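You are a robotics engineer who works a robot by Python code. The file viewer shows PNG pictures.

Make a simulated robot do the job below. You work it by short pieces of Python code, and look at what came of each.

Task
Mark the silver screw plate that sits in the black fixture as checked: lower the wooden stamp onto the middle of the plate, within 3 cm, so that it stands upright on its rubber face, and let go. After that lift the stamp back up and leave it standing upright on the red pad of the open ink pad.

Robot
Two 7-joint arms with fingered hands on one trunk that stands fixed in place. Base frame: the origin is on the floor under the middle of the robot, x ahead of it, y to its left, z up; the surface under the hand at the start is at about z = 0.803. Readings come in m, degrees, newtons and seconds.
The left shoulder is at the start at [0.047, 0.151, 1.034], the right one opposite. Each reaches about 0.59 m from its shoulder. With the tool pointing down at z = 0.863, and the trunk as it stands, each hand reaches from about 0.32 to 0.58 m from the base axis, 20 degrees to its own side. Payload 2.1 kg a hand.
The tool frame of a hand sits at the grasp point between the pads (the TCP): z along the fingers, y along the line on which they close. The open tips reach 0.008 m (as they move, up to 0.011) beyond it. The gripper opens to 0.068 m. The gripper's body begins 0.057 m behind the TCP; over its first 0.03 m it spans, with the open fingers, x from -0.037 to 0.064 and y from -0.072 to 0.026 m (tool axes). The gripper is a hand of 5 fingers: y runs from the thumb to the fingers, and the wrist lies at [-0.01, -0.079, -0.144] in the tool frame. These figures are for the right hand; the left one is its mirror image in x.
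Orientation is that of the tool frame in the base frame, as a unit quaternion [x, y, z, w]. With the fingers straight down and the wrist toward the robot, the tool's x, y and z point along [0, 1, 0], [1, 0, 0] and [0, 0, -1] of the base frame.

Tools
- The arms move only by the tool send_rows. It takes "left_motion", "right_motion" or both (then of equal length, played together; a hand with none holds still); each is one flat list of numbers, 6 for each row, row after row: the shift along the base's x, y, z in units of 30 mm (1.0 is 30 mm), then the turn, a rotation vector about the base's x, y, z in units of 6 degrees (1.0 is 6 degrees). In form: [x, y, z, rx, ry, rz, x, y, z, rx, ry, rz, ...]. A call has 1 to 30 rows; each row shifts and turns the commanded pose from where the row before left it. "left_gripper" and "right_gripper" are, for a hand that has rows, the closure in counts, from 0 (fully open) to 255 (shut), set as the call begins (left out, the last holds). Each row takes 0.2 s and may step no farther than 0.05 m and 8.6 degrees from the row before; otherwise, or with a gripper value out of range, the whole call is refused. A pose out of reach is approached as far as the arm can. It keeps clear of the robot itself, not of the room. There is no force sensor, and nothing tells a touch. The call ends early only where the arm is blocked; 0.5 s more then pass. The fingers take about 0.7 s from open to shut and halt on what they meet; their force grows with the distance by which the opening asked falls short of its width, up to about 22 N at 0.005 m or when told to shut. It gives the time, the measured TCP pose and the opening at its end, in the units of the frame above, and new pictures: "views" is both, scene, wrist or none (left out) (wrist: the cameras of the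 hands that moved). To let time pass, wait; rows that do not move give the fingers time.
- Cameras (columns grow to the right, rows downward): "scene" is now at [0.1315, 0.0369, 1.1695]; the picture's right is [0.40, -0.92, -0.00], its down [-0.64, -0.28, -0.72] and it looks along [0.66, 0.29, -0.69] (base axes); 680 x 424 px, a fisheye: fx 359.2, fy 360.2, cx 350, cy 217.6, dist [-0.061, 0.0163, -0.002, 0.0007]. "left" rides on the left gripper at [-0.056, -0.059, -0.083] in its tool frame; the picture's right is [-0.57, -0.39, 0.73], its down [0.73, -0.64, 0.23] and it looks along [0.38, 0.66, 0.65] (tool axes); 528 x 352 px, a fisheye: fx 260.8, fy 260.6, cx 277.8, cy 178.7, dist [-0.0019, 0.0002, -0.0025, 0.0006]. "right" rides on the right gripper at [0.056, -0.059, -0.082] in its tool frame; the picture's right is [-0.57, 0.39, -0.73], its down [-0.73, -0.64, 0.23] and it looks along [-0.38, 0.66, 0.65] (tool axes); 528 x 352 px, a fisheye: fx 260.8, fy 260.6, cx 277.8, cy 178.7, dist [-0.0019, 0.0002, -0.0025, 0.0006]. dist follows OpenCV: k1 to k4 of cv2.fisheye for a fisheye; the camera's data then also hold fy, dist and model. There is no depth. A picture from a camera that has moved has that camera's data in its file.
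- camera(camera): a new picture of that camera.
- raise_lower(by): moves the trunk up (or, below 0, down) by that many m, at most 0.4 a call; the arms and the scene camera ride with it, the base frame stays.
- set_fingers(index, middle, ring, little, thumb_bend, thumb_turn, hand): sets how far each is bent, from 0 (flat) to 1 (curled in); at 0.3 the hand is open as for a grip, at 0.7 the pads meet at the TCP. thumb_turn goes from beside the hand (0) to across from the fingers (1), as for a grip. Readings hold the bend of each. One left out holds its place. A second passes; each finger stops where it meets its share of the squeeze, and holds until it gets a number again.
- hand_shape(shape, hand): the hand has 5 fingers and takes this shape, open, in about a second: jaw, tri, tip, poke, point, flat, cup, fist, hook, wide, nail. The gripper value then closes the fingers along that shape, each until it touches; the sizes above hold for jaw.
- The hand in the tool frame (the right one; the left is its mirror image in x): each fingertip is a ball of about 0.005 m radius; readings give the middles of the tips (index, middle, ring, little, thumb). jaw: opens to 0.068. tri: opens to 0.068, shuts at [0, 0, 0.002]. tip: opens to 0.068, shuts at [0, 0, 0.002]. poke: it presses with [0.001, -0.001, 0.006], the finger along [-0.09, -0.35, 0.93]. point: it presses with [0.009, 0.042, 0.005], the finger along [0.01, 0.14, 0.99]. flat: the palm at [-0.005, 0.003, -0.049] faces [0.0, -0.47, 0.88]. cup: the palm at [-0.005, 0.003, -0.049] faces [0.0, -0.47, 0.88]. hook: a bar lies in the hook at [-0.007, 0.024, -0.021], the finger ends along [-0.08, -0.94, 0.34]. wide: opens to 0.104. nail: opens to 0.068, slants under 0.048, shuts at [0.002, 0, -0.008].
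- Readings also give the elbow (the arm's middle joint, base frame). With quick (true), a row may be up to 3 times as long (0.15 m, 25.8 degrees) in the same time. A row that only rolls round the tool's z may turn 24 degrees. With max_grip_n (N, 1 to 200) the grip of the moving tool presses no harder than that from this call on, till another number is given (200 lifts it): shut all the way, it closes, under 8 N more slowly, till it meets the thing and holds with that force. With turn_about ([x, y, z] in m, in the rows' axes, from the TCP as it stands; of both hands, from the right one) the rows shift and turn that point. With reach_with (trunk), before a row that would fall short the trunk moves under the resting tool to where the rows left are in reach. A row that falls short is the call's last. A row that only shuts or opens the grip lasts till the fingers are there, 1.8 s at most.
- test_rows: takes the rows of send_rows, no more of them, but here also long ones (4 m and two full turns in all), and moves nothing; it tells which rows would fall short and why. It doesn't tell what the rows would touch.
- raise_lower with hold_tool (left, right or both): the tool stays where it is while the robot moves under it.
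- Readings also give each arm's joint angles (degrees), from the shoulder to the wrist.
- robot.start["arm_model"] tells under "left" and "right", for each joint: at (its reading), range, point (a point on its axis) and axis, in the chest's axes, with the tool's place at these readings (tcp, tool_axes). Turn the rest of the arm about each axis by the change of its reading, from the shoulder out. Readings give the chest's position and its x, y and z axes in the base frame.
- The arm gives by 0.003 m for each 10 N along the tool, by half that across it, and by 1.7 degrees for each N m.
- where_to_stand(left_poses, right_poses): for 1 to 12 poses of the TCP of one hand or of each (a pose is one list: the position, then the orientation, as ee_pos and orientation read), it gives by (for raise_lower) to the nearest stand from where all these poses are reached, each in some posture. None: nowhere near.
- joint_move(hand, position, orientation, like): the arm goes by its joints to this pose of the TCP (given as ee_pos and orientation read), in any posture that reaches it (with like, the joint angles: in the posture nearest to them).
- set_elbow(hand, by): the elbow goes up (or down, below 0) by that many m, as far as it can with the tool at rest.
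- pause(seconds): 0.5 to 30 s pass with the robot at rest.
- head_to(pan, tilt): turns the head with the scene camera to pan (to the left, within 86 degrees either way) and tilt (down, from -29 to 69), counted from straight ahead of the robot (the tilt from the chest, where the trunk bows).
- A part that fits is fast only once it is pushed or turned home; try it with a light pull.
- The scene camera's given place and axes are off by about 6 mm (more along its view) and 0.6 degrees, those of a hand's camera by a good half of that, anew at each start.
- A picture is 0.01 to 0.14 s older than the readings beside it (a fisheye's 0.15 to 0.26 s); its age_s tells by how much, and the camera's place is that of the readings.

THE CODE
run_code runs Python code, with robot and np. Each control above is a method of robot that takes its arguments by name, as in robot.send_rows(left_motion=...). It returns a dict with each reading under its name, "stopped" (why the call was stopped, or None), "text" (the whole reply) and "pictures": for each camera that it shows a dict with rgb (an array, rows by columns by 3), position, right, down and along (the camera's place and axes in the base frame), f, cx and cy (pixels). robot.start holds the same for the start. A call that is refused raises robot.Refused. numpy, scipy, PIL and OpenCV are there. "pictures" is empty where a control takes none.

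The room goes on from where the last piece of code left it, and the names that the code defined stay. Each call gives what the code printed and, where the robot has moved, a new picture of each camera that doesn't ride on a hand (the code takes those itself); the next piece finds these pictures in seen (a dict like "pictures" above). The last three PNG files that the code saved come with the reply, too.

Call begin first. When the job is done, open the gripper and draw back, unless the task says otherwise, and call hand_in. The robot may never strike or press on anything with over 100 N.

Request:
begin()

```text
The code runs in /workdir/runs/start0.
time: 0.0
left_ee_pos: [0.3058, 0.3027, 1.1589]
left_orientation: [0.707, 0.707, 0.001, 0.0]
left_gripper_width: 0.0676
left_shape: jaw
left_bend: [0.3, 0.3, 0.3, 0.3, 0.3, 0.97]
left_fingertips: [[-0.0045, 0.0376, 0.0017], [0.0065, 0.0393, 0.0033], [0.0177, 0.0395, 0.0002], [0.027, 0.0378, -0.0127], [0.0003, -0.0396, 0.0008]]
left_joint angles: [9.0, 127.5, 31.6, 77.3, 121.2, -87.9, 7.8]
left_elbow: [0.0662, 0.3151, 1.1792]
right_ee_pos: [0.4154, -0.0002, 1.1012]
right_orientation: [0.707, 0.707, -0.001, 0.001]
right_gripper_width: 0.0676
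right_shape: jaw
right_bend: [0.3, 0.3, 0.3, 0.3, 0.3, 0.97]
right_fingertips: [[0.0043, 0.0372, 0.0017], [-0.0077, 0.0393, 0.0029], [-0.0177, 0.0386, -0.0008], [-0.0268, 0.0366, -0.0118], [0.0002, -0.0388, 0.0009]]
right_joint angles: [110.5, 0.2, -45.2, 65.4, 45.8, -114.8, 45.1]
right_elbow: [0.2546, -0.1325, 1.1021]
trunk travel left (down, up): [-0.275, 0.629]
chest position: [0.0314, 0.0011, 1.0352]
chest axes: [[0.9921, -0.0004, -0.1253], [0.0002, 1.0, -0.0018], [0.1253, 0.0018, 0.9921]]
head pan, tilt: [23.7, 43.7]
at 0 s; pictures: scene
```

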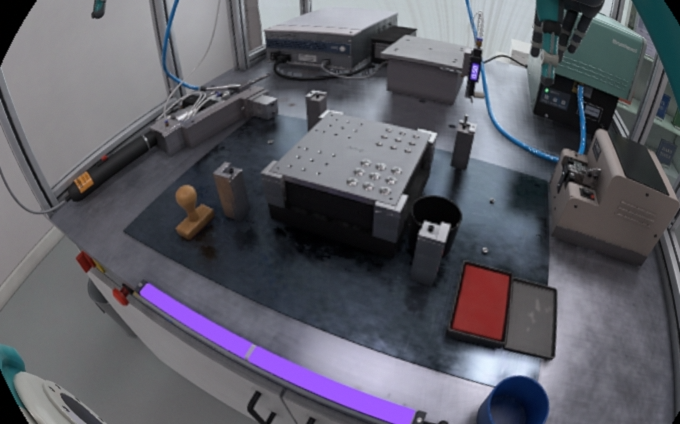

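```python
import cv2, json
from PIL import Image
print(robot.start.keys())
print(robot.start['arm_model'])
p=robot.start['pictures']['scene']
print({k:v for k,v in p.items() if k!='rgb'})
def save(img,name,scale=1,crop=None):
    if crop is not None:
        x0,y0,x1,y1=crop; img=img[y0:y1,x0:x1]
    img=cv2.resize(np.ascontiguousarray(img),None,fx=scale,fy=scale,interpolation=cv2.INTER_CUBIC)
    Image.fromarray(img).save(name)
save(p['rgb'],'s0.png',2)
l=robot.camera(camera='left'); r=robot.camera(camera='right')
print(l['text'])
save(l['pictures']['left']['rgb'],'l0.png',2); save(r['pictures']['right']['rgb'],'r0.png',2)
```

```text
dict_keys(['stopped', 'text', 'time', 'left_ee_pos', 'left_orientation', 'left_gripper_width', 'left_shape', 'left_bend', 'left_fingertips', 'left_joint angles', 'left_elbow', 'right_ee_pos', 'right_orientation', 'right_gripper_width', 'right_shape', 'right_bend', 'right_fingertips', 'right_joint angles', 'right_elbow', 'trunk travel left (down, up)', 'chest position', 'chest axes', 'head pan, tilt', 'pictures', 'arm_model'])
{'left': {'at': [9.0, 127.49, 31.61, 77.26, 121.17, -87.9, 7.81], 'range': [[-66.0, 170.0], [-23.0, 147.0], [-147.0, 147.0], [2.0, 144.0], [-164.0, 164.0], [-115.0, 115.0], [-172.0, 172.0]], 'point': [[0.0156, 0.0898, 0.0], [0.0156, 0.149, 0.0001], [0.0091, 0.2009, 0.0396], [0.0138, 0.3139, 0.1455], [0.0543, 0.3265, 0.2003], [0.1549, 0.3077, 0.2916], [0.1933, 0.3078, 0.2523]], 'axis': [[0.0002, -1.0, -0.0018], [0.987, -0.0001, 0.1606], [0.0979, -0.7924, -0.6021], [0.6258, 0.5195, -0.5819], [-0.7332, 0.1372, -0.666], [-0.0962, -0.9905, -0.0981], [-0.6996, -0.0029, 0.7145]], 'slides': [False, False, False, False, False, False, False], 'tcp': [0.2519, 0.2983, 0.1591], 'tool_axes': [[-0.0009, 1.0, 0.0031], [0.9917, 0.0005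, 0.1287], [0.1287, 0.0032, -0.9917]]}, 'right': {'at': [110.54, 0.19, -45.15, 65.36, 45.84, -114.79, 45.13], 'range': [[-66.0, 170.0], [-23.0, 147.0], [-147.0, 147.0], [2.0, 144.0], [-164.0, 164.0], [-115.0, 115.0], [-172.0, 172.0]], 'point': [[0.0156, -0.0935, -0.0003], [0.0156, -0.1527, -0.0004], [0.0769, -0.153, 0.0228], [0.2135, -0.1356, 0.0939], [0.2483, -0.1018, 0.1434], [0.2708, -0.0138, 0.2461], [0.3092, -0.0137, 0.2068]], 'axis': [[0.0002, -1.0, -0.0018], [0.3548, 0.0017, -0.9349], [0.9349, -0.0038, 0.3548], [-0.2536, -0.7065, 0.6607], [0.1642, 0.6417, 0.7491], [0.5072, -0.7063, 0.4939], [0.6992, 0.0022, -0.7149]], 'slides': [False, False, False, False, False, False, False], 'tcp': [0.3678, -0.0035, 0.1136], 'tool_axes': [[-0.0008, 1.0, 0.0023], [0.9917, 0.0005, 0.1282], [0.1282, 0.0024, -0.9917]]}}
{'position': array([0.1315, 0.0369, 1.1695]), 'right': array([ 4.025e-01, -9.154e-01, -1.000e-04]), 'down': array([-0.6361, -0.2796, -0.7192]), 'along': array([ 0.6583,  0.2895, -0.6948]), 'f': 359.2, 'cx': 350.0, 'cy': 217.6, 'fy': 360.2, 'dist': array([-0.061 ,  0.0163, -0.002 ,  0.0007]), 'model': 'fisheye', 'age_s': 0.185}
taken
at 0 s; pictures: s0.png, l0.png, r0.png
```

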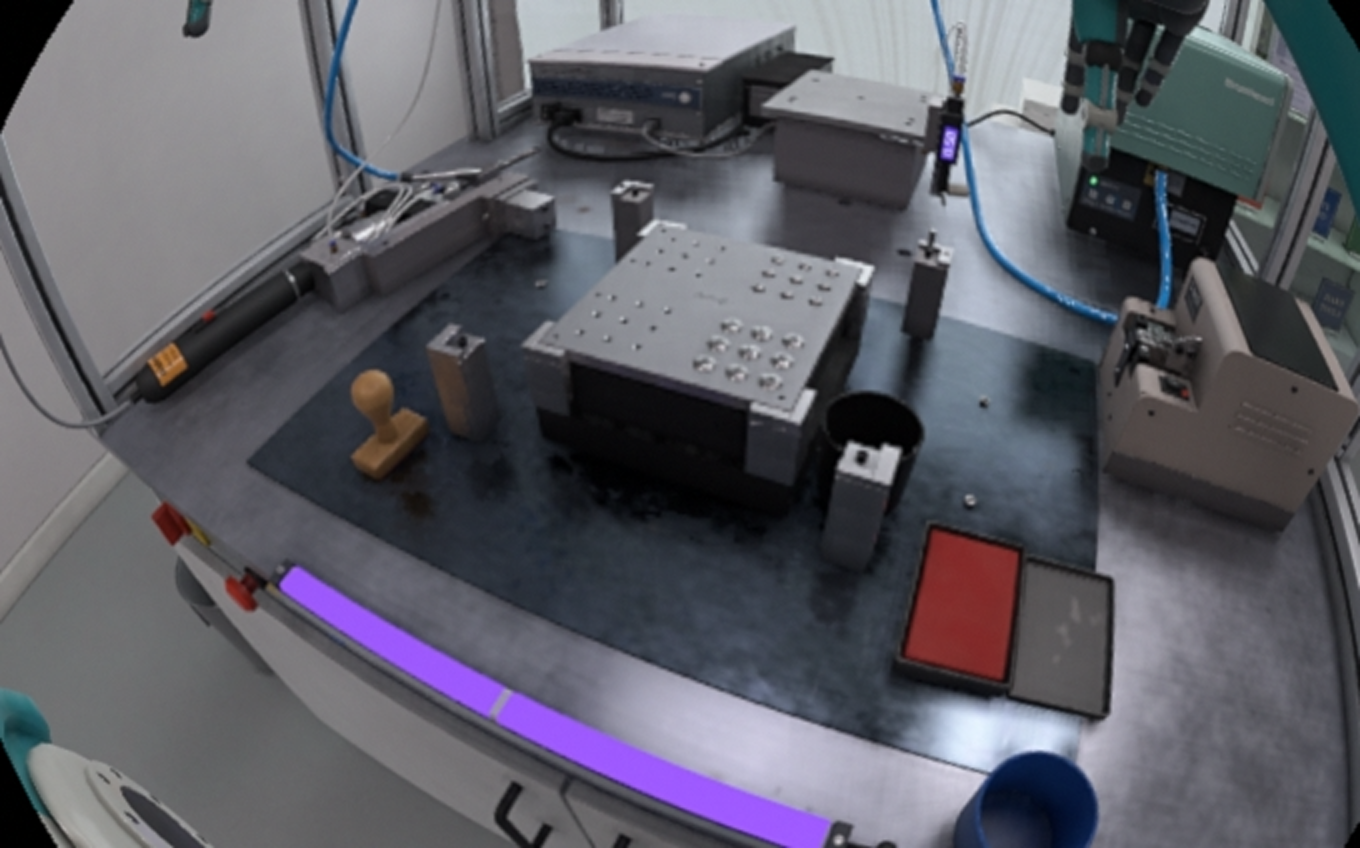

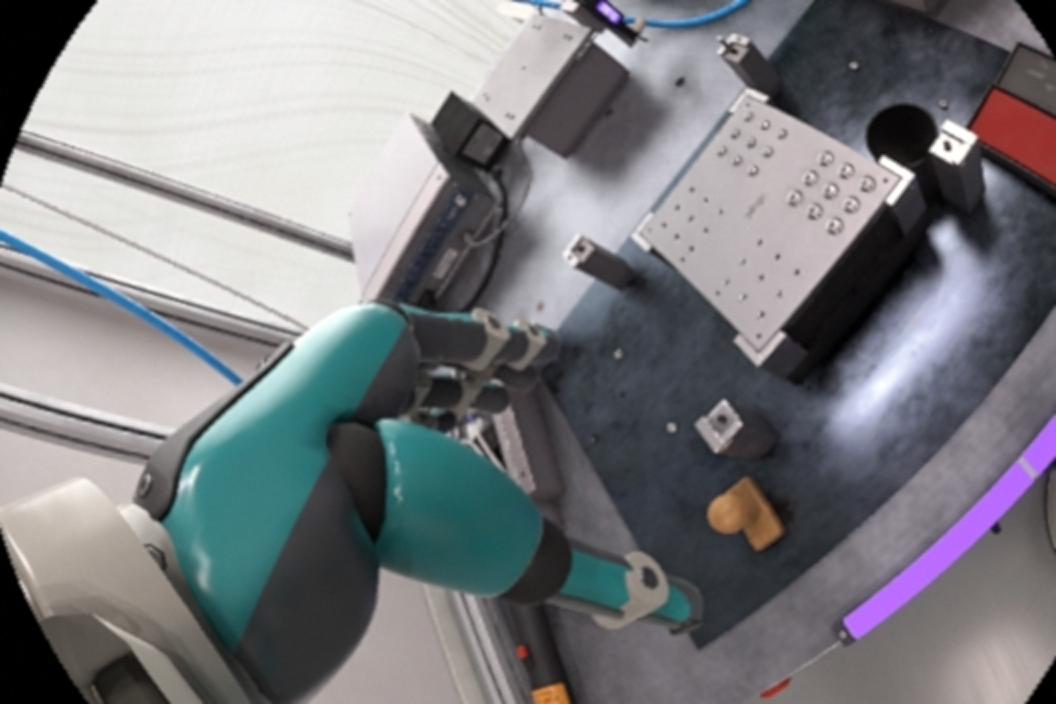

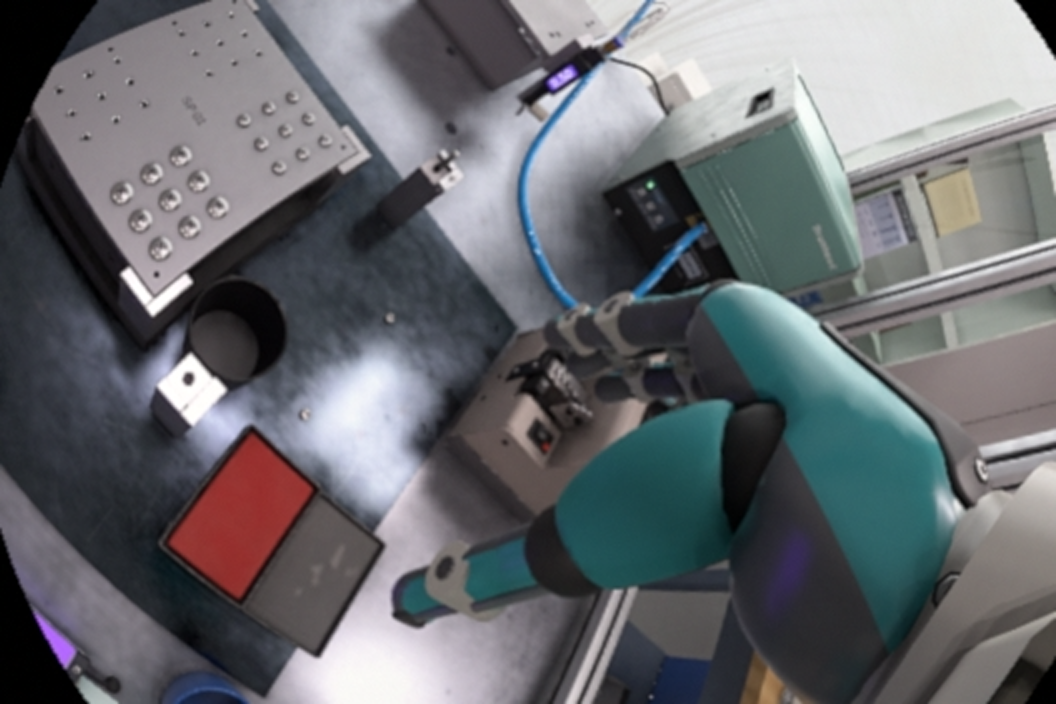

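```python
from scipy.spatial.transform import Rotation as Rot
def ray(p,u,v):
    K=np.array([[p['f'],0,p['cx']],[0,p.get('fy',p['f']),p['cy']],[0,0,1.]])
    x=(u-p['cx'])/p['f']; y=(v-p['cy'])/p.get('fy',p['f'])
    td=np.hypot(x,y); k=p['dist']; t=td
    for i in range(20):
        f=t*(1+k[0]*t**2+k[1]*t**4+k[2]*t**6+k[3]*t**8)-td
        t-=f/(1+3*k[0]*t**2+5*k[1]*t**4+7*k[2]*t**6+9*k[3]*t**8)
    s=np.sin(t)/max(td,1e-9)
    d=x*s*np.array(p['right'])+y*s*np.array(p['down'])+np.cos(t)*np.array(p['along'])
    return np.array(p['position']),d/np.linalg.norm(d)
def proj(p,X):
    X=np.atleast_2d(np.array(X,float))-p['position']
    x=X@p['right'];y=X@p['down'];z=X@p['along']
    r=np.hypot(x,y);t=np.arctan2(r,z);k=p['dist']
    td=t*(1+k[0]*t**2+k[1]*t**4+k[2]*t**6+k[3]*t**8)
    return np.stack([p['cx']+p['f']*td*x/np.maximum(r,1e-9),p['cy']+p.get('fy',p['f'])*td*y/np.maximum(r,1e-9)],1)
def onz(p,u,v,z):
    o,d=ray(p,u,v); return o+d*(z-o[2])/d[2]
def tri(obs):
    A=np.zeros((3,3));b=np.zeros(3);rs=[]
    for p,u,v in obs:
        o,d=ray(p,u,v);M=np.eye(3)-np.outer(d,d);A+=M;b+=M@o;rs.append((o,M))
    X=np.linalg.solve(A,b)
    return X,[round(float(np.linalg.norm(M@(X-o))),4) for o,M in rs]
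def zoom(p,box,name,scale=6,step=10,pts=None):
    x0,y0,x1,y1=box
    img=cv2.resize(np.ascontiguousarray(p['rgb'][y0:y1,x0:x1]),None,fx=scale,fy=scale,interpolation=cv2.INTER_CUBIC)
    f=lambda u,v:(int(round((u-x0+.5)*scale-.5)),int(round((v-y0+.5)*scale-.5)))
    for u in range((x0+step-1)//step*step,x1,step):
        a=f(u,y0)[0];cv2.line(img,(a,0),(a,8),(255,255,0),1);cv2.putText(img,str(u),(a-12,20),0,.4,(255,255,0),1)
    for v in range((y0+step-1)//step*step,y1,step):
        a=f(x0,v)[1];cv2.line(img,(0,a),(8,a),(255,255,0),1);cv2.putText(img,str(v),(10,a+4),0,.4,(255,255,0),1)
    if pts is not None:
        for u,v in proj(p,pts): cv2.circle(img,f(u,v),2,(0,255,0),-1)
    if name: Image.fromarray(img).save(name)
    return img
S0=robot.start['pictures']['scene'];L0=l['pictures']['left'];R0=r['pictures']['right']
np.set_printoptions(precision=4,suppress=True)
zoom(S0,(150,150,270,260),'a.png',8);zoom(L0,(320,180,420,300),'b.png',8)
print('knob',tri([(S0,186,195.5),(L0,363,257.5)]))
for n,o in dict(nl=[(S0,271.5,170.5),(L0,380,174),(R0,16,52)],nr=[(S0,395,207),(L0,450,88),(R0,76,148)],fr=[(S0,430,134),(L0,374,47),(R0,177,77)],fl=[(S0,330,113),(L0,321,118)]).items(): print(n,tri(o))
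for n,o in dict(a=[(S0,466,264),(R0,126,215)],b=[(S0,510,274),(R0,157,244)],c=[(S0,503,341),(R0,120,299)],d=[(S0,452,327),(R0,83,271)]).items(): print(n,tri(o))
```

```text
knob (array([0.376 , 0.4131, 0.852 ]), [0.0011, 0.0011])
nl (array([0.4484, 0.295 , 0.8744]), [0.0041, 0.0026, 0.0057])
nr (array([0.4433, 0.1193, 0.8814]), [0.0043, 0.0008, 0.004])
fr (array([0.6277, 0.1193, 0.8838]), [0.0031, 0.0005, 0.0027])
fl (array([0.6363, 0.2999, 0.8746]), [0.0029, 0.0029])
a (array([0.4552, 0.0144, 0.807 ]), [0.0044, 0.0044])
b (array([ 0.4559, -0.0481,  0.812 ]), [0.005, 0.005])
c (array([ 0.3561, -0.0549,  0.806 ]), [0.006, 0.006])
d (array([0.3523, 0.0107, 0.8108]), [0.0051, 0.0051])
at 0 s; pictures: a.png, b.png
```

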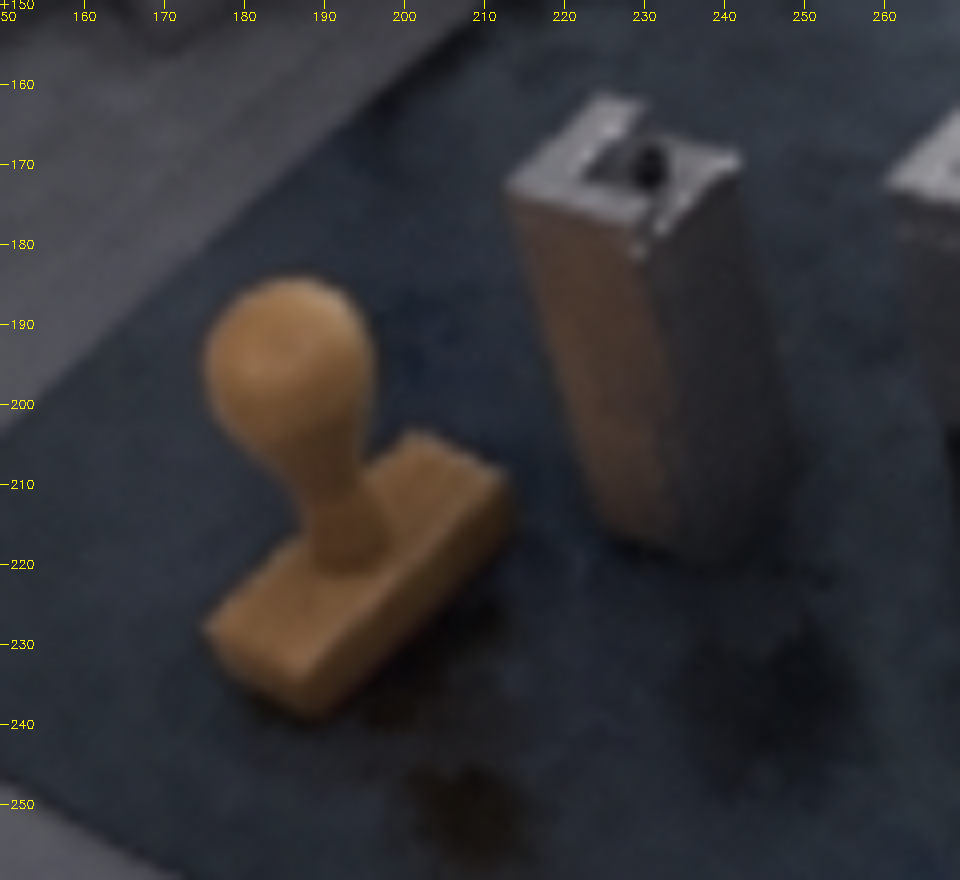

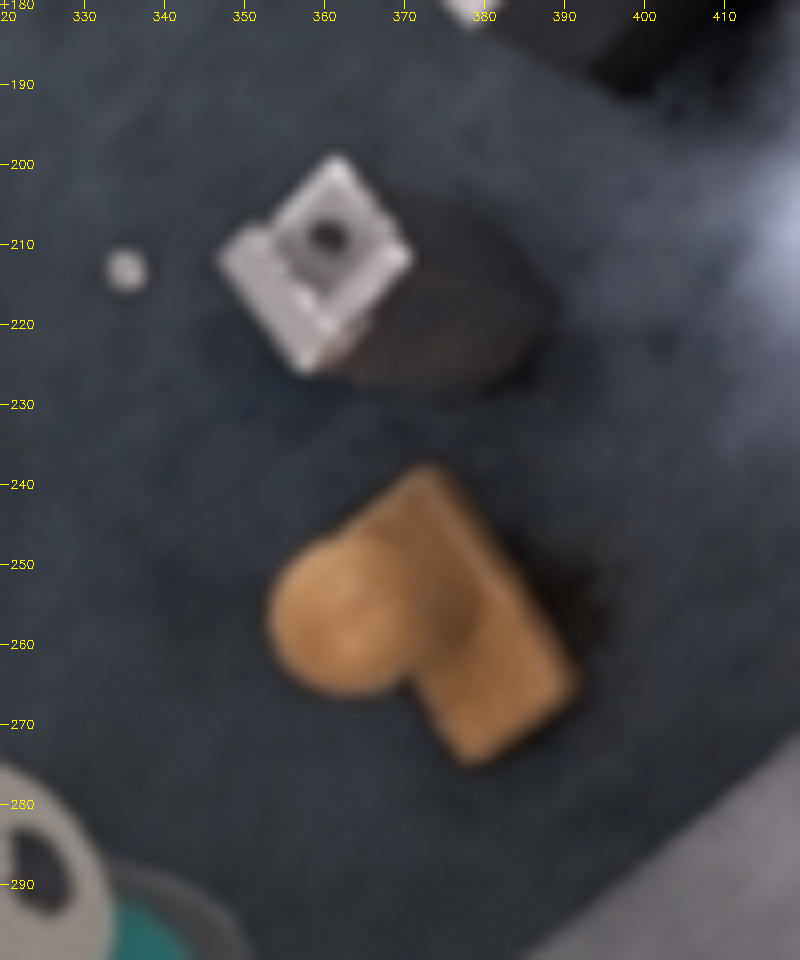

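```python
for n,o in dict(a=[(S0,175.3,228),(L0,378.5,275)],b=[(S0,187,233.5),(L0,391,265)],c=[(S0,213,209),(L0,373,237.5)],post=[(S0,230.5,170),(L0,360.5,209)]).items(): print(n,tri(o))
RD=Rot.from_matrix(np.array([[0,1,0],[1,0,0],[0,0,-1.]]).T)
def ori(yaw=0,pitch=0,roll=0):
    # pitch>0: fingers swing forward
    return Rot.from_euler('z',yaw,degrees=True)*Rot.from_euler('y',-pitch,degrees=True)*Rot.from_euler('x',roll,degrees=True)*RD
def pose(p,R): return [float(x) for x in p]+[float(x) for x in R.as_quat()]
for yaw in (-30,-15,0,15,30):
  for pitch in (0,20):
    out=[]
    for P in ([.376,.413,.855],[.538,.209,.935],[.405,-.02,.865]):
        w=robot.where_to_stand(left_poses=[pose(P,ori(yaw,pitch))])
        out.append(w.get('by'))
    print(yaw,pitch,out)
print(w)
```

```text
a (array([0.3443, 0.4269, 0.8073]), [0.0, 0.0])
b (array([0.3427, 0.3962, 0.81  ]), [0.0001, 0.0001])
c (array([0.4052, 0.394 , 0.8074]), [0.0, 0.0])
post (array([0.4318, 0.3594, 0.8743]), [0.0003, 0.0003])
-30 0 [None, None, 0.0]
-30 20 [-0.1, None, 0.0]
-15 0 [-0.1, None, 0.0]
-15 20 [-0.1, 0.0, 0.0]
0 0 [-0.1, None, 0.0]
0 20 [-0.1, 0.0, 0.0]
15 0 [-0.1, None, 0.0]
15 20 [0.0, 0.0, 0.0]
30 0 [-0.1, None, 0.0]
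30 20 [0.0, 0.0, 0.0]
{'stopped': None, 'text': 'by: 0.0', 'by': 0.0, 'pictures': {}}
at 0 s; pictures: scene
```

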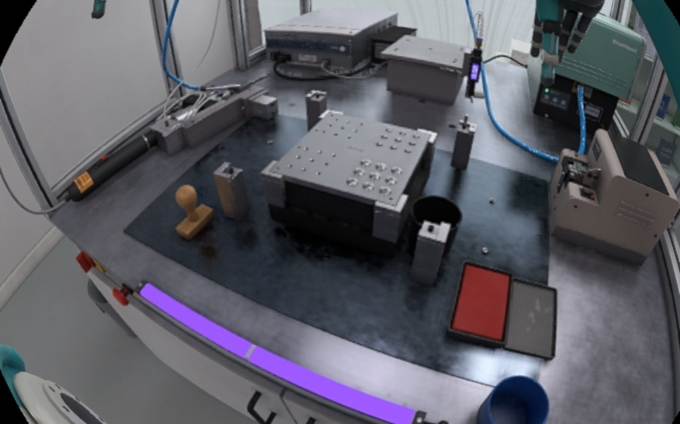

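```python
H=[]
for i,(pan,tilt) in enumerate([(-30,25),(55,25),(48,45)]):
    h=robot.head_to(pan=pan,tilt=tilt); H.append(h['pictures']['scene']); save(H[-1]['rgb'],f'h{i}.png',1.6)
print(h['text'])
```

```text
time: 4.8
left_ee_pos: [0.3056, 0.303, 1.1588]
left_orientation: [0.707, 0.707, 0.0, 0.0]
left_gripper_width: 0.0676
left_shape: jaw
left_bend: [0.3, 0.3, 0.3, 0.3, 0.3, 0.97]
left_fingertips: [[-0.0045, 0.0376, 0.0017], [0.0065, 0.0393, 0.0033], [0.0177, 0.0395, 0.0002], [0.027, 0.0378, -0.0127], [0.0003, -0.0396, 0.0008]]
left_joint angles: [9.0, 127.5, 31.6, 77.2, 121.2, -88.0, 7.8]
left_elbow: [0.0662, 0.3151, 1.1792]
right_ee_pos: [0.4157, -0.0006, 1.1009]
right_orientation: [0.707, 0.707, -0.001, 0.001]
right_gripper_width: 0.0676
right_shape: jaw
right_bend: [0.3, 0.3, 0.3, 0.3, 0.3, 0.97]
right_fingertips: [[0.0043, 0.0372, 0.0017], [-0.0077, 0.0393, 0.0029], [-0.0177, 0.0386, -0.0008], [-0.0268, 0.0366, -0.0118], [0.0002, -0.0388, 0.0009]]
right_joint angles: [110.5, 0.2, -45.2, 65.3, 45.8, -114.8, 45.0]
right_elbow: [0.2546, -0.1325, 1.1021]
trunk travel left (down, up): [-0.275, 0.629]
chest position: [0.0314, 0.0011, 1.0352]
chest axes: [[0.9921, -0.0002, -0.1252], [0.0, 1.0, -0.0019], [0.1252, 0.0018, 0.9921]]
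head pan, tilt: [48.0, 45.1]
at 5 s; pictures: scene, h0.png, h1.png, h2.png
```

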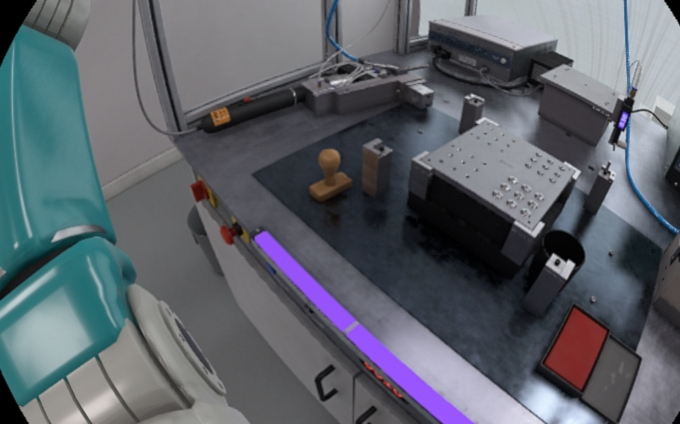

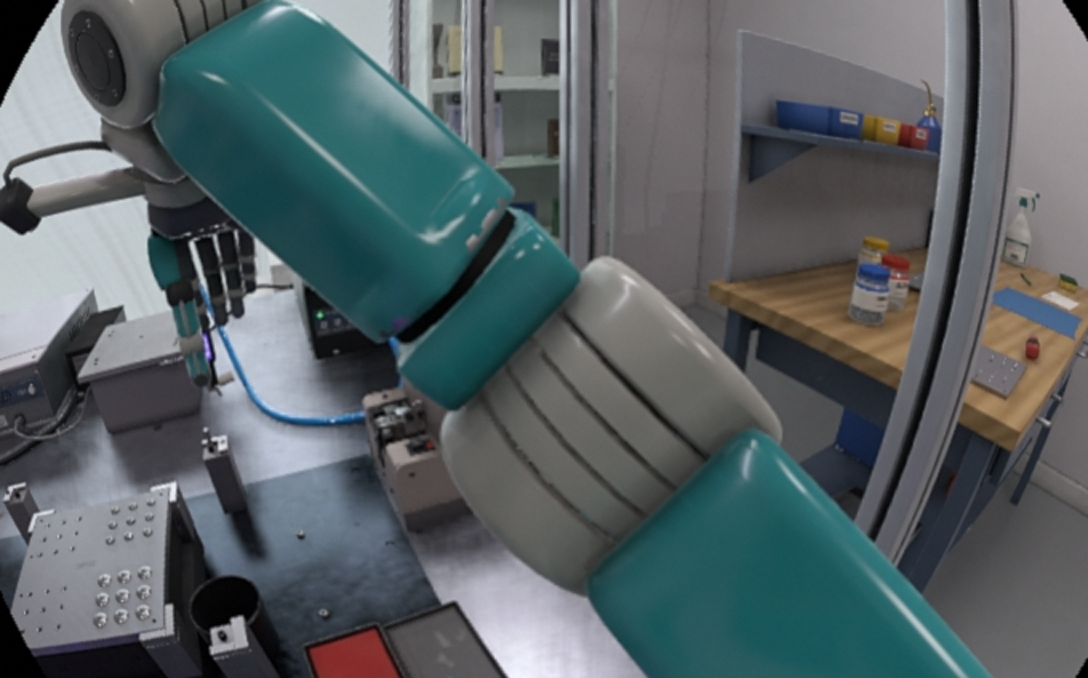

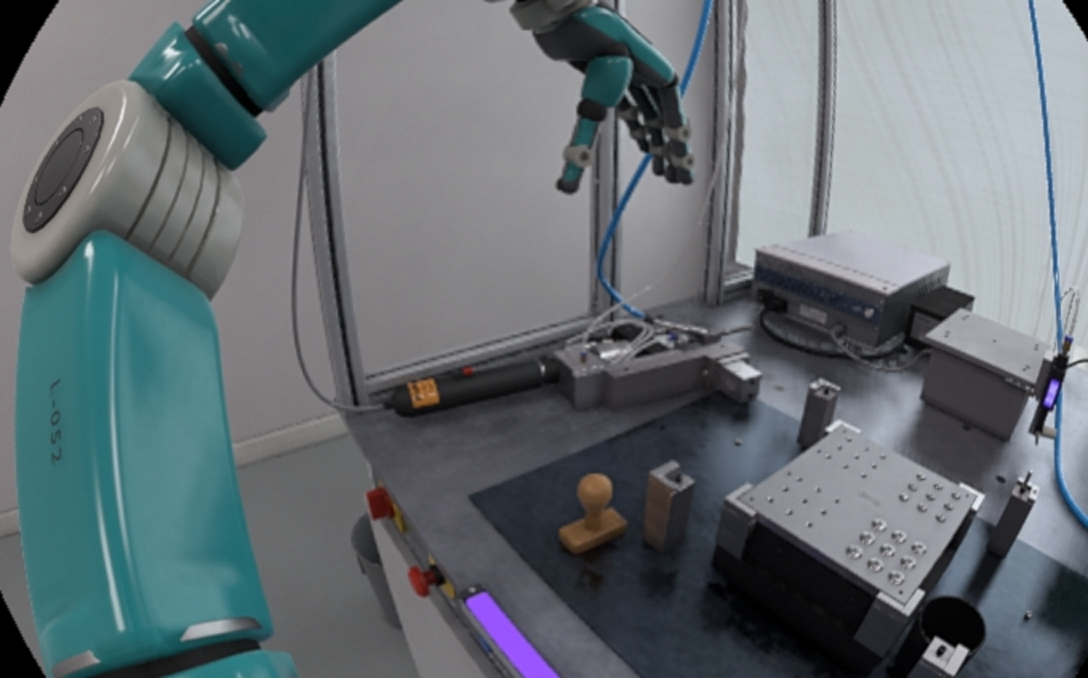

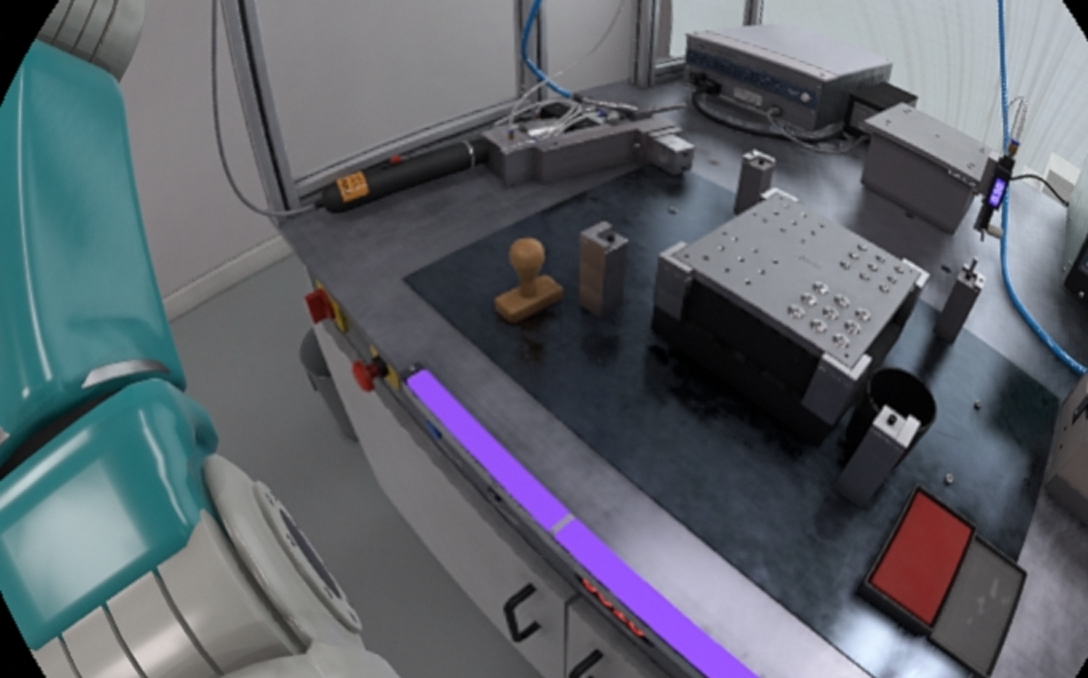

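```python
for (u,v) in [(950/1.6,200/1.6),(900/1.6,500/1.6),(1000/1.6,200/1.6)]:
    o,d=ray(H[0],u,v); print('right post',[o+d*(x-o[0])/d[0] for x in (0.26,0.30)])
print('left post',onz(H[1],355/1.6,415/1.6,0.8), 'front edge',onz(H[2],415/1.6,378/1.6,0.81),onz(H[2],560/1.6,520/1.6,0.81))
ST={'r':h}
def cur(hand):
    s=ST['r']; return np.array(s[hand+'_ee_pos']),Rot.from_quat(s[hand+'_orientation'])
def rows_to(p0,R0,p1,R1,step=0.02,ang=5,nmin=1):
    dp=np.array(p1)-p0; rv=(R1*R0.inv()).as_rotvec(degrees=True)
    n=max(nmin,int(np.ceil(max(np.linalg.norm(dp)/step,np.linalg.norm(rv)/ang))))
    return [list(dp/n/0.03)+list(rv/n/6)]*n
def flat(rows): return [float(x) for r in rows for x in r]
def brief(s,hand):
    print('t',s['time'],'stopped',s['stopped'],hand,s[hand+'_ee_pos'],s[hand+'_orientation'],'w',s[hand+'_gripper_width'],'elbow',s[hand+'_elbow'],'q',s[hand+'_joint angles'],'chest',s['chest position'])
def move(hand,p1,R1=None,step=0.02,ang=5,**kw):
    p0,R0=cur(hand)
    if R1 is None: R1=R0
    rows=rows_to(p0,R0,p1,R1,step,ang)
    assert len(rows)<=30
    s=robot.send_rows(**{hand+'_motion':flat(rows)},**kw); ST['r']=s; brief(s,hand); return s
def test(hand,wps,step=0.04,ang=8):
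    p0,R0=cur(hand); rows=[]
    for p1,R1 in wps:
        rows+=rows_to(p0,R0,p1,R1,step,ang); p0,R0=np.array(p1),R1
    return robot.test_rows(**{hand+'_motion':flat(rows)})['text']
def ori2(yaw,pitch,side):
    # side: turn about the closing line
    return ori(yaw,pitch)*Rot.from_euler('y',side,degrees=True)
print(ori2(45,0,35).as_matrix(), ori2(45,0,-35).as_matrix())
for a in [(0,20,0),(0,30,0),(0,40,0),(30,10,-25),(45,0,-35),(45,0,-50),(60,0,-50)]:
    R=ori2(*a)
    ps=[pose(P,R) for P in ([.376,.413,.86],[.376,.413,.98],[.538,.209,.935],[.538,.209,1.0],[.405,-.02,.865],[.405,-.02,.98])]
    print(a,[robot.where_to_stand(left_poses=[q]).get('by') for q in ps],robot.where_to_stand(left_poses=ps).get('by'))
```

```text
right post [array([ 0.26  , -0.3773,  1.1672]), array([ 0.3   , -0.4848,  1.1566])]
right post [array([ 0.26  , -0.4454,  0.9176]), array([ 0.3   , -0.575 ,  0.8259])]
right post [array([ 0.26  , -0.4995,  1.1676]), array([ 0.3   , -0.6466,  1.1571])]
left post [0.2404 0.7635 0.8   ] front edge [0.2295 0.3856 0.81  ] [0.2334 0.2046 0.81  ]
[[-0.5792  0.7071 -0.4056]
 [ 0.5792  0.7071  0.4056]
 [ 0.5736 -0.     -0.8192]] [[-0.5792  0.7071  0.4056]
 [ 0.5792  0.7071 -0.4056]
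 [-0.5736  0.     -0.8192]]
(0, 20, 0) [-0.1, 0.0, 0.0, 0.0, 0.0, 0.0] 0.0
(0, 30, 0) [-0.1, 0.0, 0.0, 0.0, 0.0, 0.0] 0.0
(0, 40, 0) [-0.1, 0.0, -0.1, 0.0, 0.0, 0.0] 0.0
(30, 10, -25) [-0.1, 0.0, 0.0, 0.0, 0.0, 0.0] 0.0
(45, 0, -35) [-0.1, 0.0, 0.0, 0.0, 0.0, 0.0] 0.0
(45, 0, -50) [-0.1, 0.0, 0.0, 0.0, 0.0, 0.0] 0.0
(60, 0, -50) [0.0, 0.0, 0.0, 0.0, 0.0, 0.0] 0.0
at 5 s; pictures: scene
```

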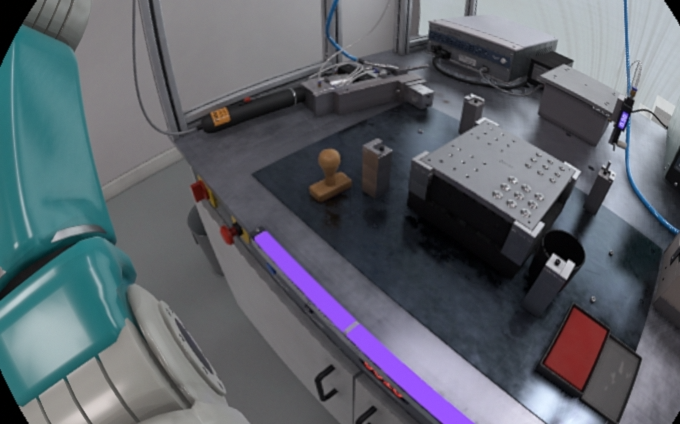

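```python
def test(hand,wps):
    p0,R0=cur(hand); rows=[]
    for p1,R1 in wps:
        rows+=rows_to(p0,R0,p1,R1,10,400); p0,R0=np.array(p1),R1
    return robot.test_rows(**{hand+'_motion':flat(rows)})['text']
for a in [(0,20,0),(10,20,0),(0,30,0),(30,10,-25),(45,0,-35),(45,0,-50),(60,0,-50)]:
    R=ori2(*a)
    W=[[.376,.413,1.0],[.376,.413,.855],[.376,.413,.99],[.538,.209,.99],[.538,.209,.93],[.538,.209,.99],[.405,-.02,.99],[.405,-.02,.865]]
    print(a,test('left',[(w,R) for w in W]))
print(test('right',[([.36,-.22,1.1],RD)]))
```

```text
(0, 20, 0) every row is in reach
left fingertips at the last pose, as now bent (base frame): [[0.441, -0.026, 0.878], [0.442, -0.015, 0.877], [0.441, -0.004, 0.88], [0.435, 0.006, 0.89], [0.368, -0.022, 0.852]]
(10, 20, 0) every row is in reach
left fingertips at the last pose, as now bent (base frame): [[0.441, -0.019, 0.878], [0.44, -0.008, 0.877], [0.437, 0.002, 0.88], [0.43, 0.011, 0.89], [0.369, -0.028, 0.852]]
(0, 30, 0) every row is in reach
left fingertips at the last pose, as now bent (base frame): [[0.438, -0.026, 0.884], [0.44, -0.015, 0.883], [0.438, -0.004, 0.886], [0.43, 0.006, 0.895], [0.371, -0.022, 0.846]]
(30, 10, -25) every row is in reach
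left fingertips at the last pose, as now bent (base frame): [[0.439, -0.007, 0.873], [0.436, 0.002, 0.868], [0.431, 0.012, 0.866], [0.421, 0.023, 0.872], [0.371, -0.041, 0.859]]
(45, 0, -35) left hand would fall short: row 7, 8 (row 7: joint 1, 2 at its end (1 is at the shoulder); short by 0.098 m and 0.0 degrees; another posture of the arm reaches the last pose; with reach_with the robot looks for a place from which the rows are in reach)
left fingertips at the last pose, as now bent (base frame): [[0.434, 0.002, 0.867], [0.429, 0.009, 0.86], [0.421, 0.016, 0.856], [0.409, 0.025, 0.86], [0.377, -0.05, 0.866]]
(45, 0, -50) every row is in reach
left fingertips at the last pose, as now bent (base frame): [[0.434, 0.002, 0.868], [0.43, 0.007, 0.859], [0.424, 0.014, 0.853], [0.411, 0.024, 0.853], [0.377, -0.05, 0.866]]
(60, 0, -50) every row is in reach
left fingertips at the last pose, as now bent (base frame): [[0.427, 0.009, 0.868], [0.422, 0.013, 0.859], [0.414, 0.018, 0.853], [0.399, 0.024, 0.853], [0.386, -0.056, 0.866]]
every row is in reach
right fingertips at the last pose, as now bent (base frame): [[0.396, -0.216, 1.098], [0.397, -0.227, 1.097], [0.397, -0.238, 1.1], [0.395, -0.248, 1.112], [0.319, -0.22, 1.099]]
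at 5 s; pictures: scene
```

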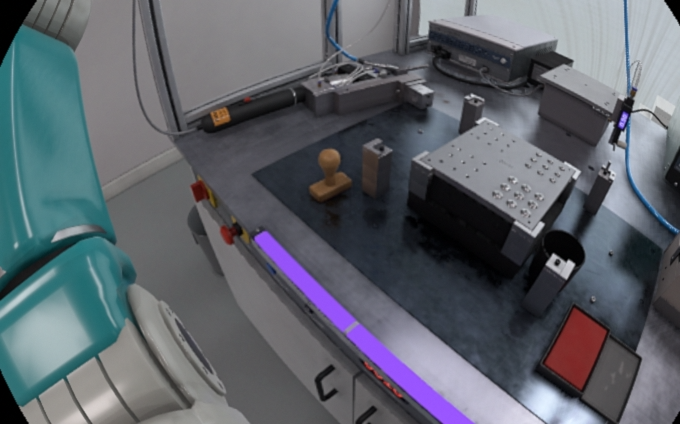

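```python
RP=[R0]; LP=[L0]
s=move('right',[.40,-.08,1.08],RD,views='wrist'); RP.append(s['pictures']['right'])
s=move('right',[.38,-.15,1.10],RD,views='wrist'); RP.append(s['pictures']['right'])
s=move('left',[.36,.42,1.02],ori(0,10),views='wrist'); LP.append(s['pictures']['left'])
s=move('left',[.34,.45,.95],ori(0,10),views='wrist'); LP.append(s['pictures']['left'])
save(LP[1]['rgb'],'a.png',2);save(LP[2]['rgb'],'b.png',2);save(RP[2]['rgb'],'c.png',2)
```

```text
t 7.1 stopped None right [0.3973, -0.0815, 1.0791] [0.707, 0.707, -0.001, 0.001] w 0.0676 elbow [0.2436, -0.2296, 1.0936] q [110.3, 26.6, -56.5, 89.8, 67.2, -110.7, 52.6] chest [0.0317, 0.0007, 1.0354]
t 8.5 stopped None right [0.3811, -0.1496, 1.1005] [0.706, 0.708, 0.002, -0.001] w 0.0676 elbow [0.2038, -0.2823, 1.1133] q [120.8, 43.2, -66.1, 92.1, 80.6, -104.5, 45.8] chest [0.0313, -0.0003, 1.0356]
t 11.7 stopped None left [0.3607, 0.4185, 1.0218] [0.704, 0.705, 0.062, 0.063] w 0.0676 elbow [0.0739, 0.3662, 1.0794] q [4.0, 99.6, 21.9, 75.6, 104.3, -64.0, -11.7] chest [0.0322, 0.001, 1.0359]
t 13.2 stopped None left [0.3374, 0.4497, 0.9508] [0.704, 0.705, 0.062, 0.063] w 0.0676 elbow [0.0694, 0.3674, 1.0002] q [8.8, 76.6, 30.8, 76.6, 84.1, -72.9, -20.8] chest [0.0322, 0.0012, 1.0359]
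at 13 s; pictures: scene, a.png, b.png, c.png
```

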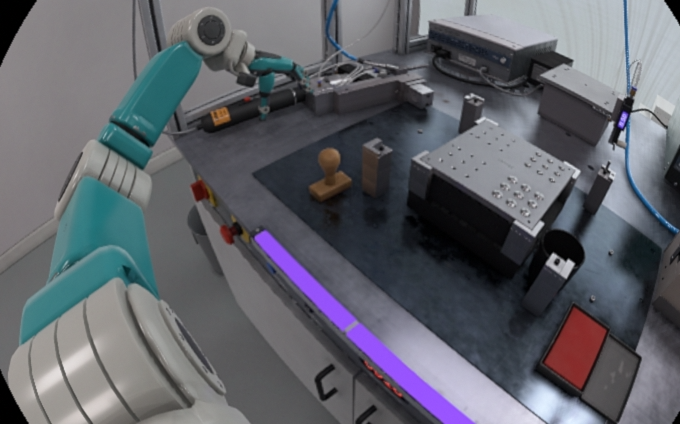

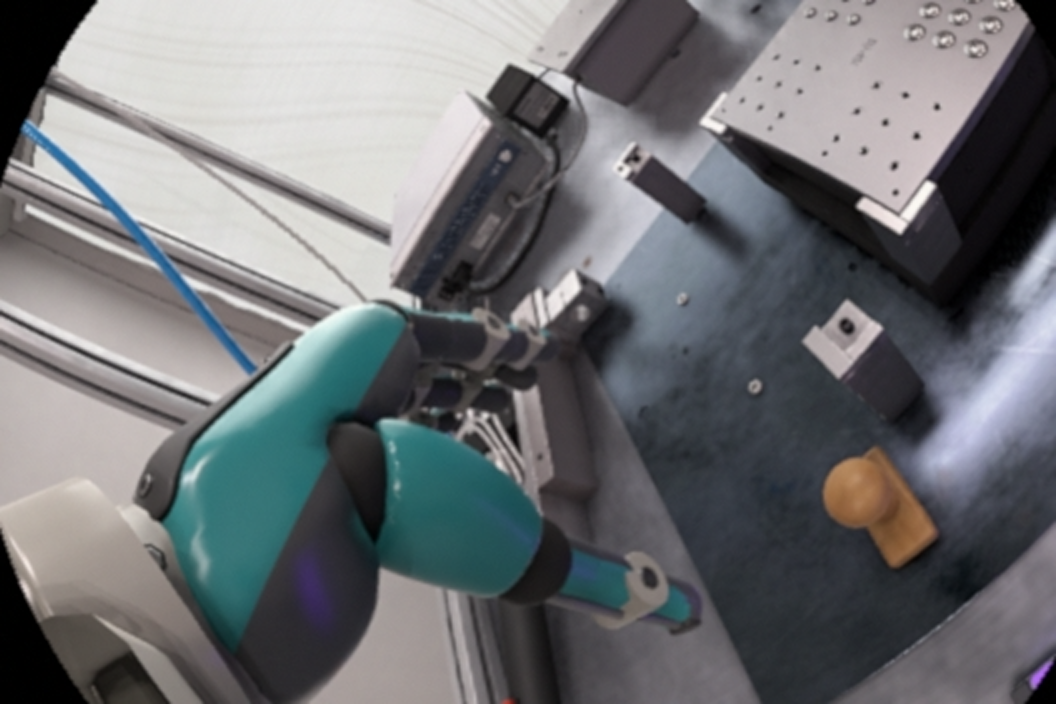

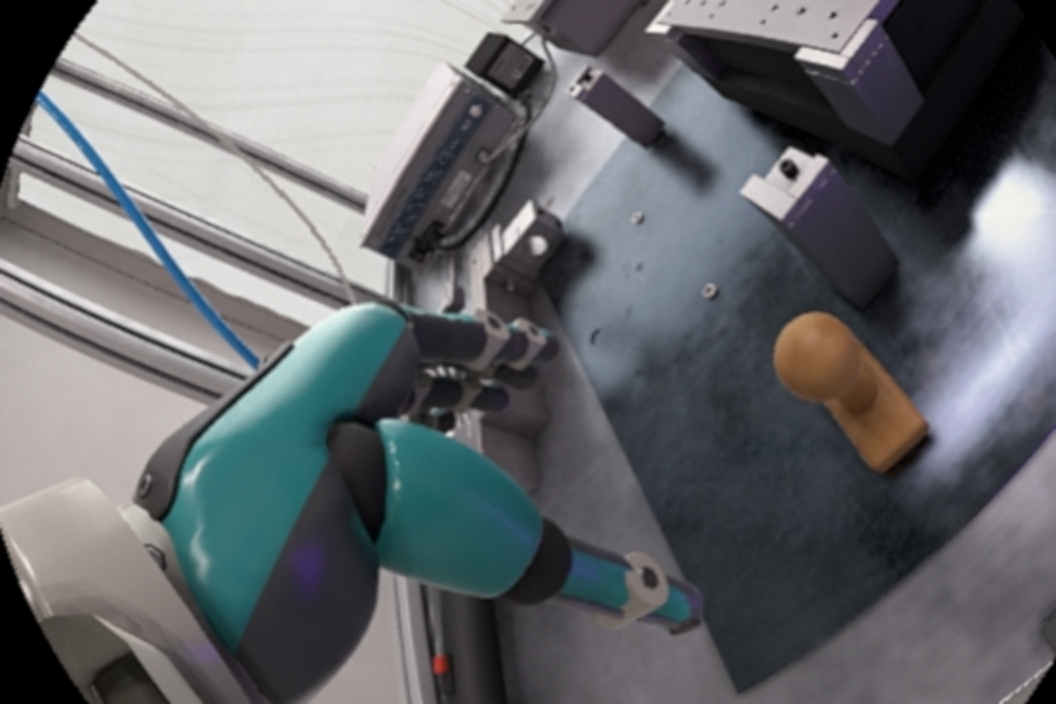

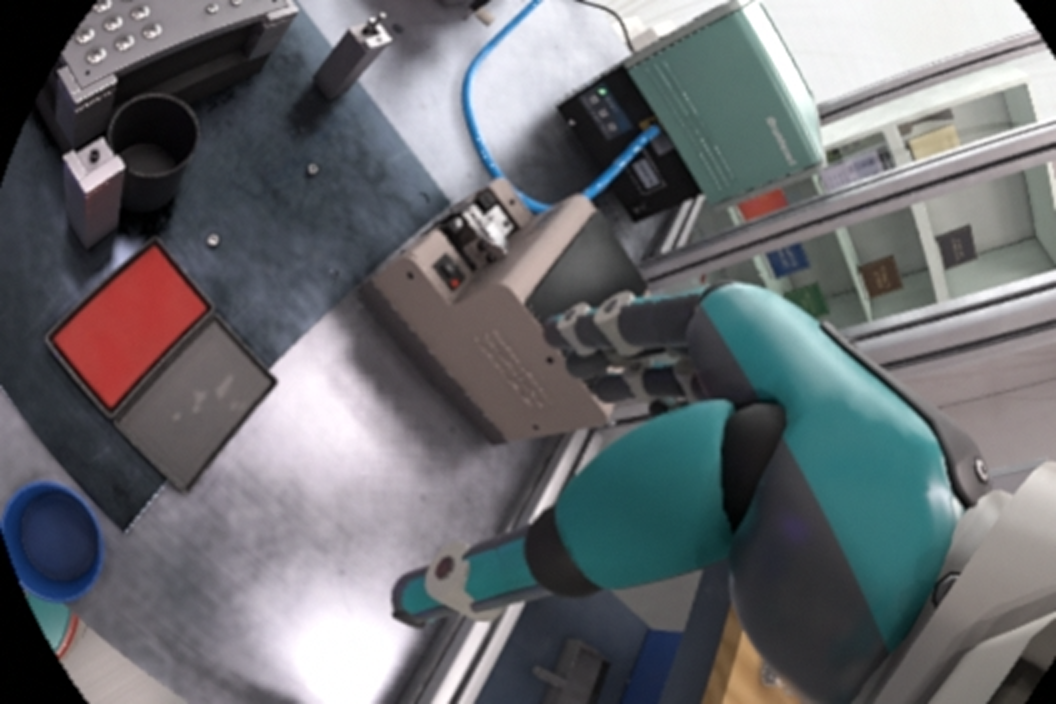

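```python
def snap(c):
    return robot.camera(camera=c)['pictures'][c]
LP[2]=snap('left'); RP[2]=snap('right')
s=move('left',[.41,.44,.95],ori(0,10)); LP.append(snap('left'))
s=move('left',[.36,.35,.95],ori(0,10)); LP.append(snap('left'))
s=move('left',[.33,.40,.92],ori(0,20)); LP.append(snap('left'))
K=np.array([.376,.413,.845])
ims=[]
for p in LP:
    u,v=proj(p,K)[0].astype(int); 
    b=(max(0,min(u-50,428)),max(0,min(v-50,252)))
    ims.append(zoom(p,(b[0],b[1],b[0]+100,b[1]+100),None,6))
Image.fromarray(np.vstack([np.hstack(ims[:3]),np.hstack(ims[3:6])])).save('a.png')
save(LP[-1]['rgb'],'b.png',2)
```

```text
t 14.5 stopped None left [0.4117, 0.4413, 0.9492] [0.705, 0.704, 0.061, 0.059] w 0.0676 elbow [0.1293, 0.3471, 1.0846] q [-35.8, 112.6, 26.2, 54.6, 139.1, -43.0, -35.3] chest [0.0328, 0.0008, 1.0353]
t 16.6 stopped None left [0.3582, 0.3498, 0.9496] [0.704, 0.705, 0.062, 0.064] w 0.0676 elbow [0.0541, 0.348, 1.1254] q [17.5, 117.0, -23.2, 105.7, 106.4, -26.0, 9.3] chest [0.0313, 0.001, 1.0351]
t 17.9 stopped None left [0.3327, 0.4002, 0.9177] [0.696, 0.697, 0.12, 0.122] w 0.0676 elbow [0.0149, 0.3586, 1.0853] q [50.5, 111.3, -60.9, 102.4, 121.9, -16.4, -22.4] chest [0.031, 0.0013, 1.0351]
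at 18 s; pictures: scene, a.png, b.png
```

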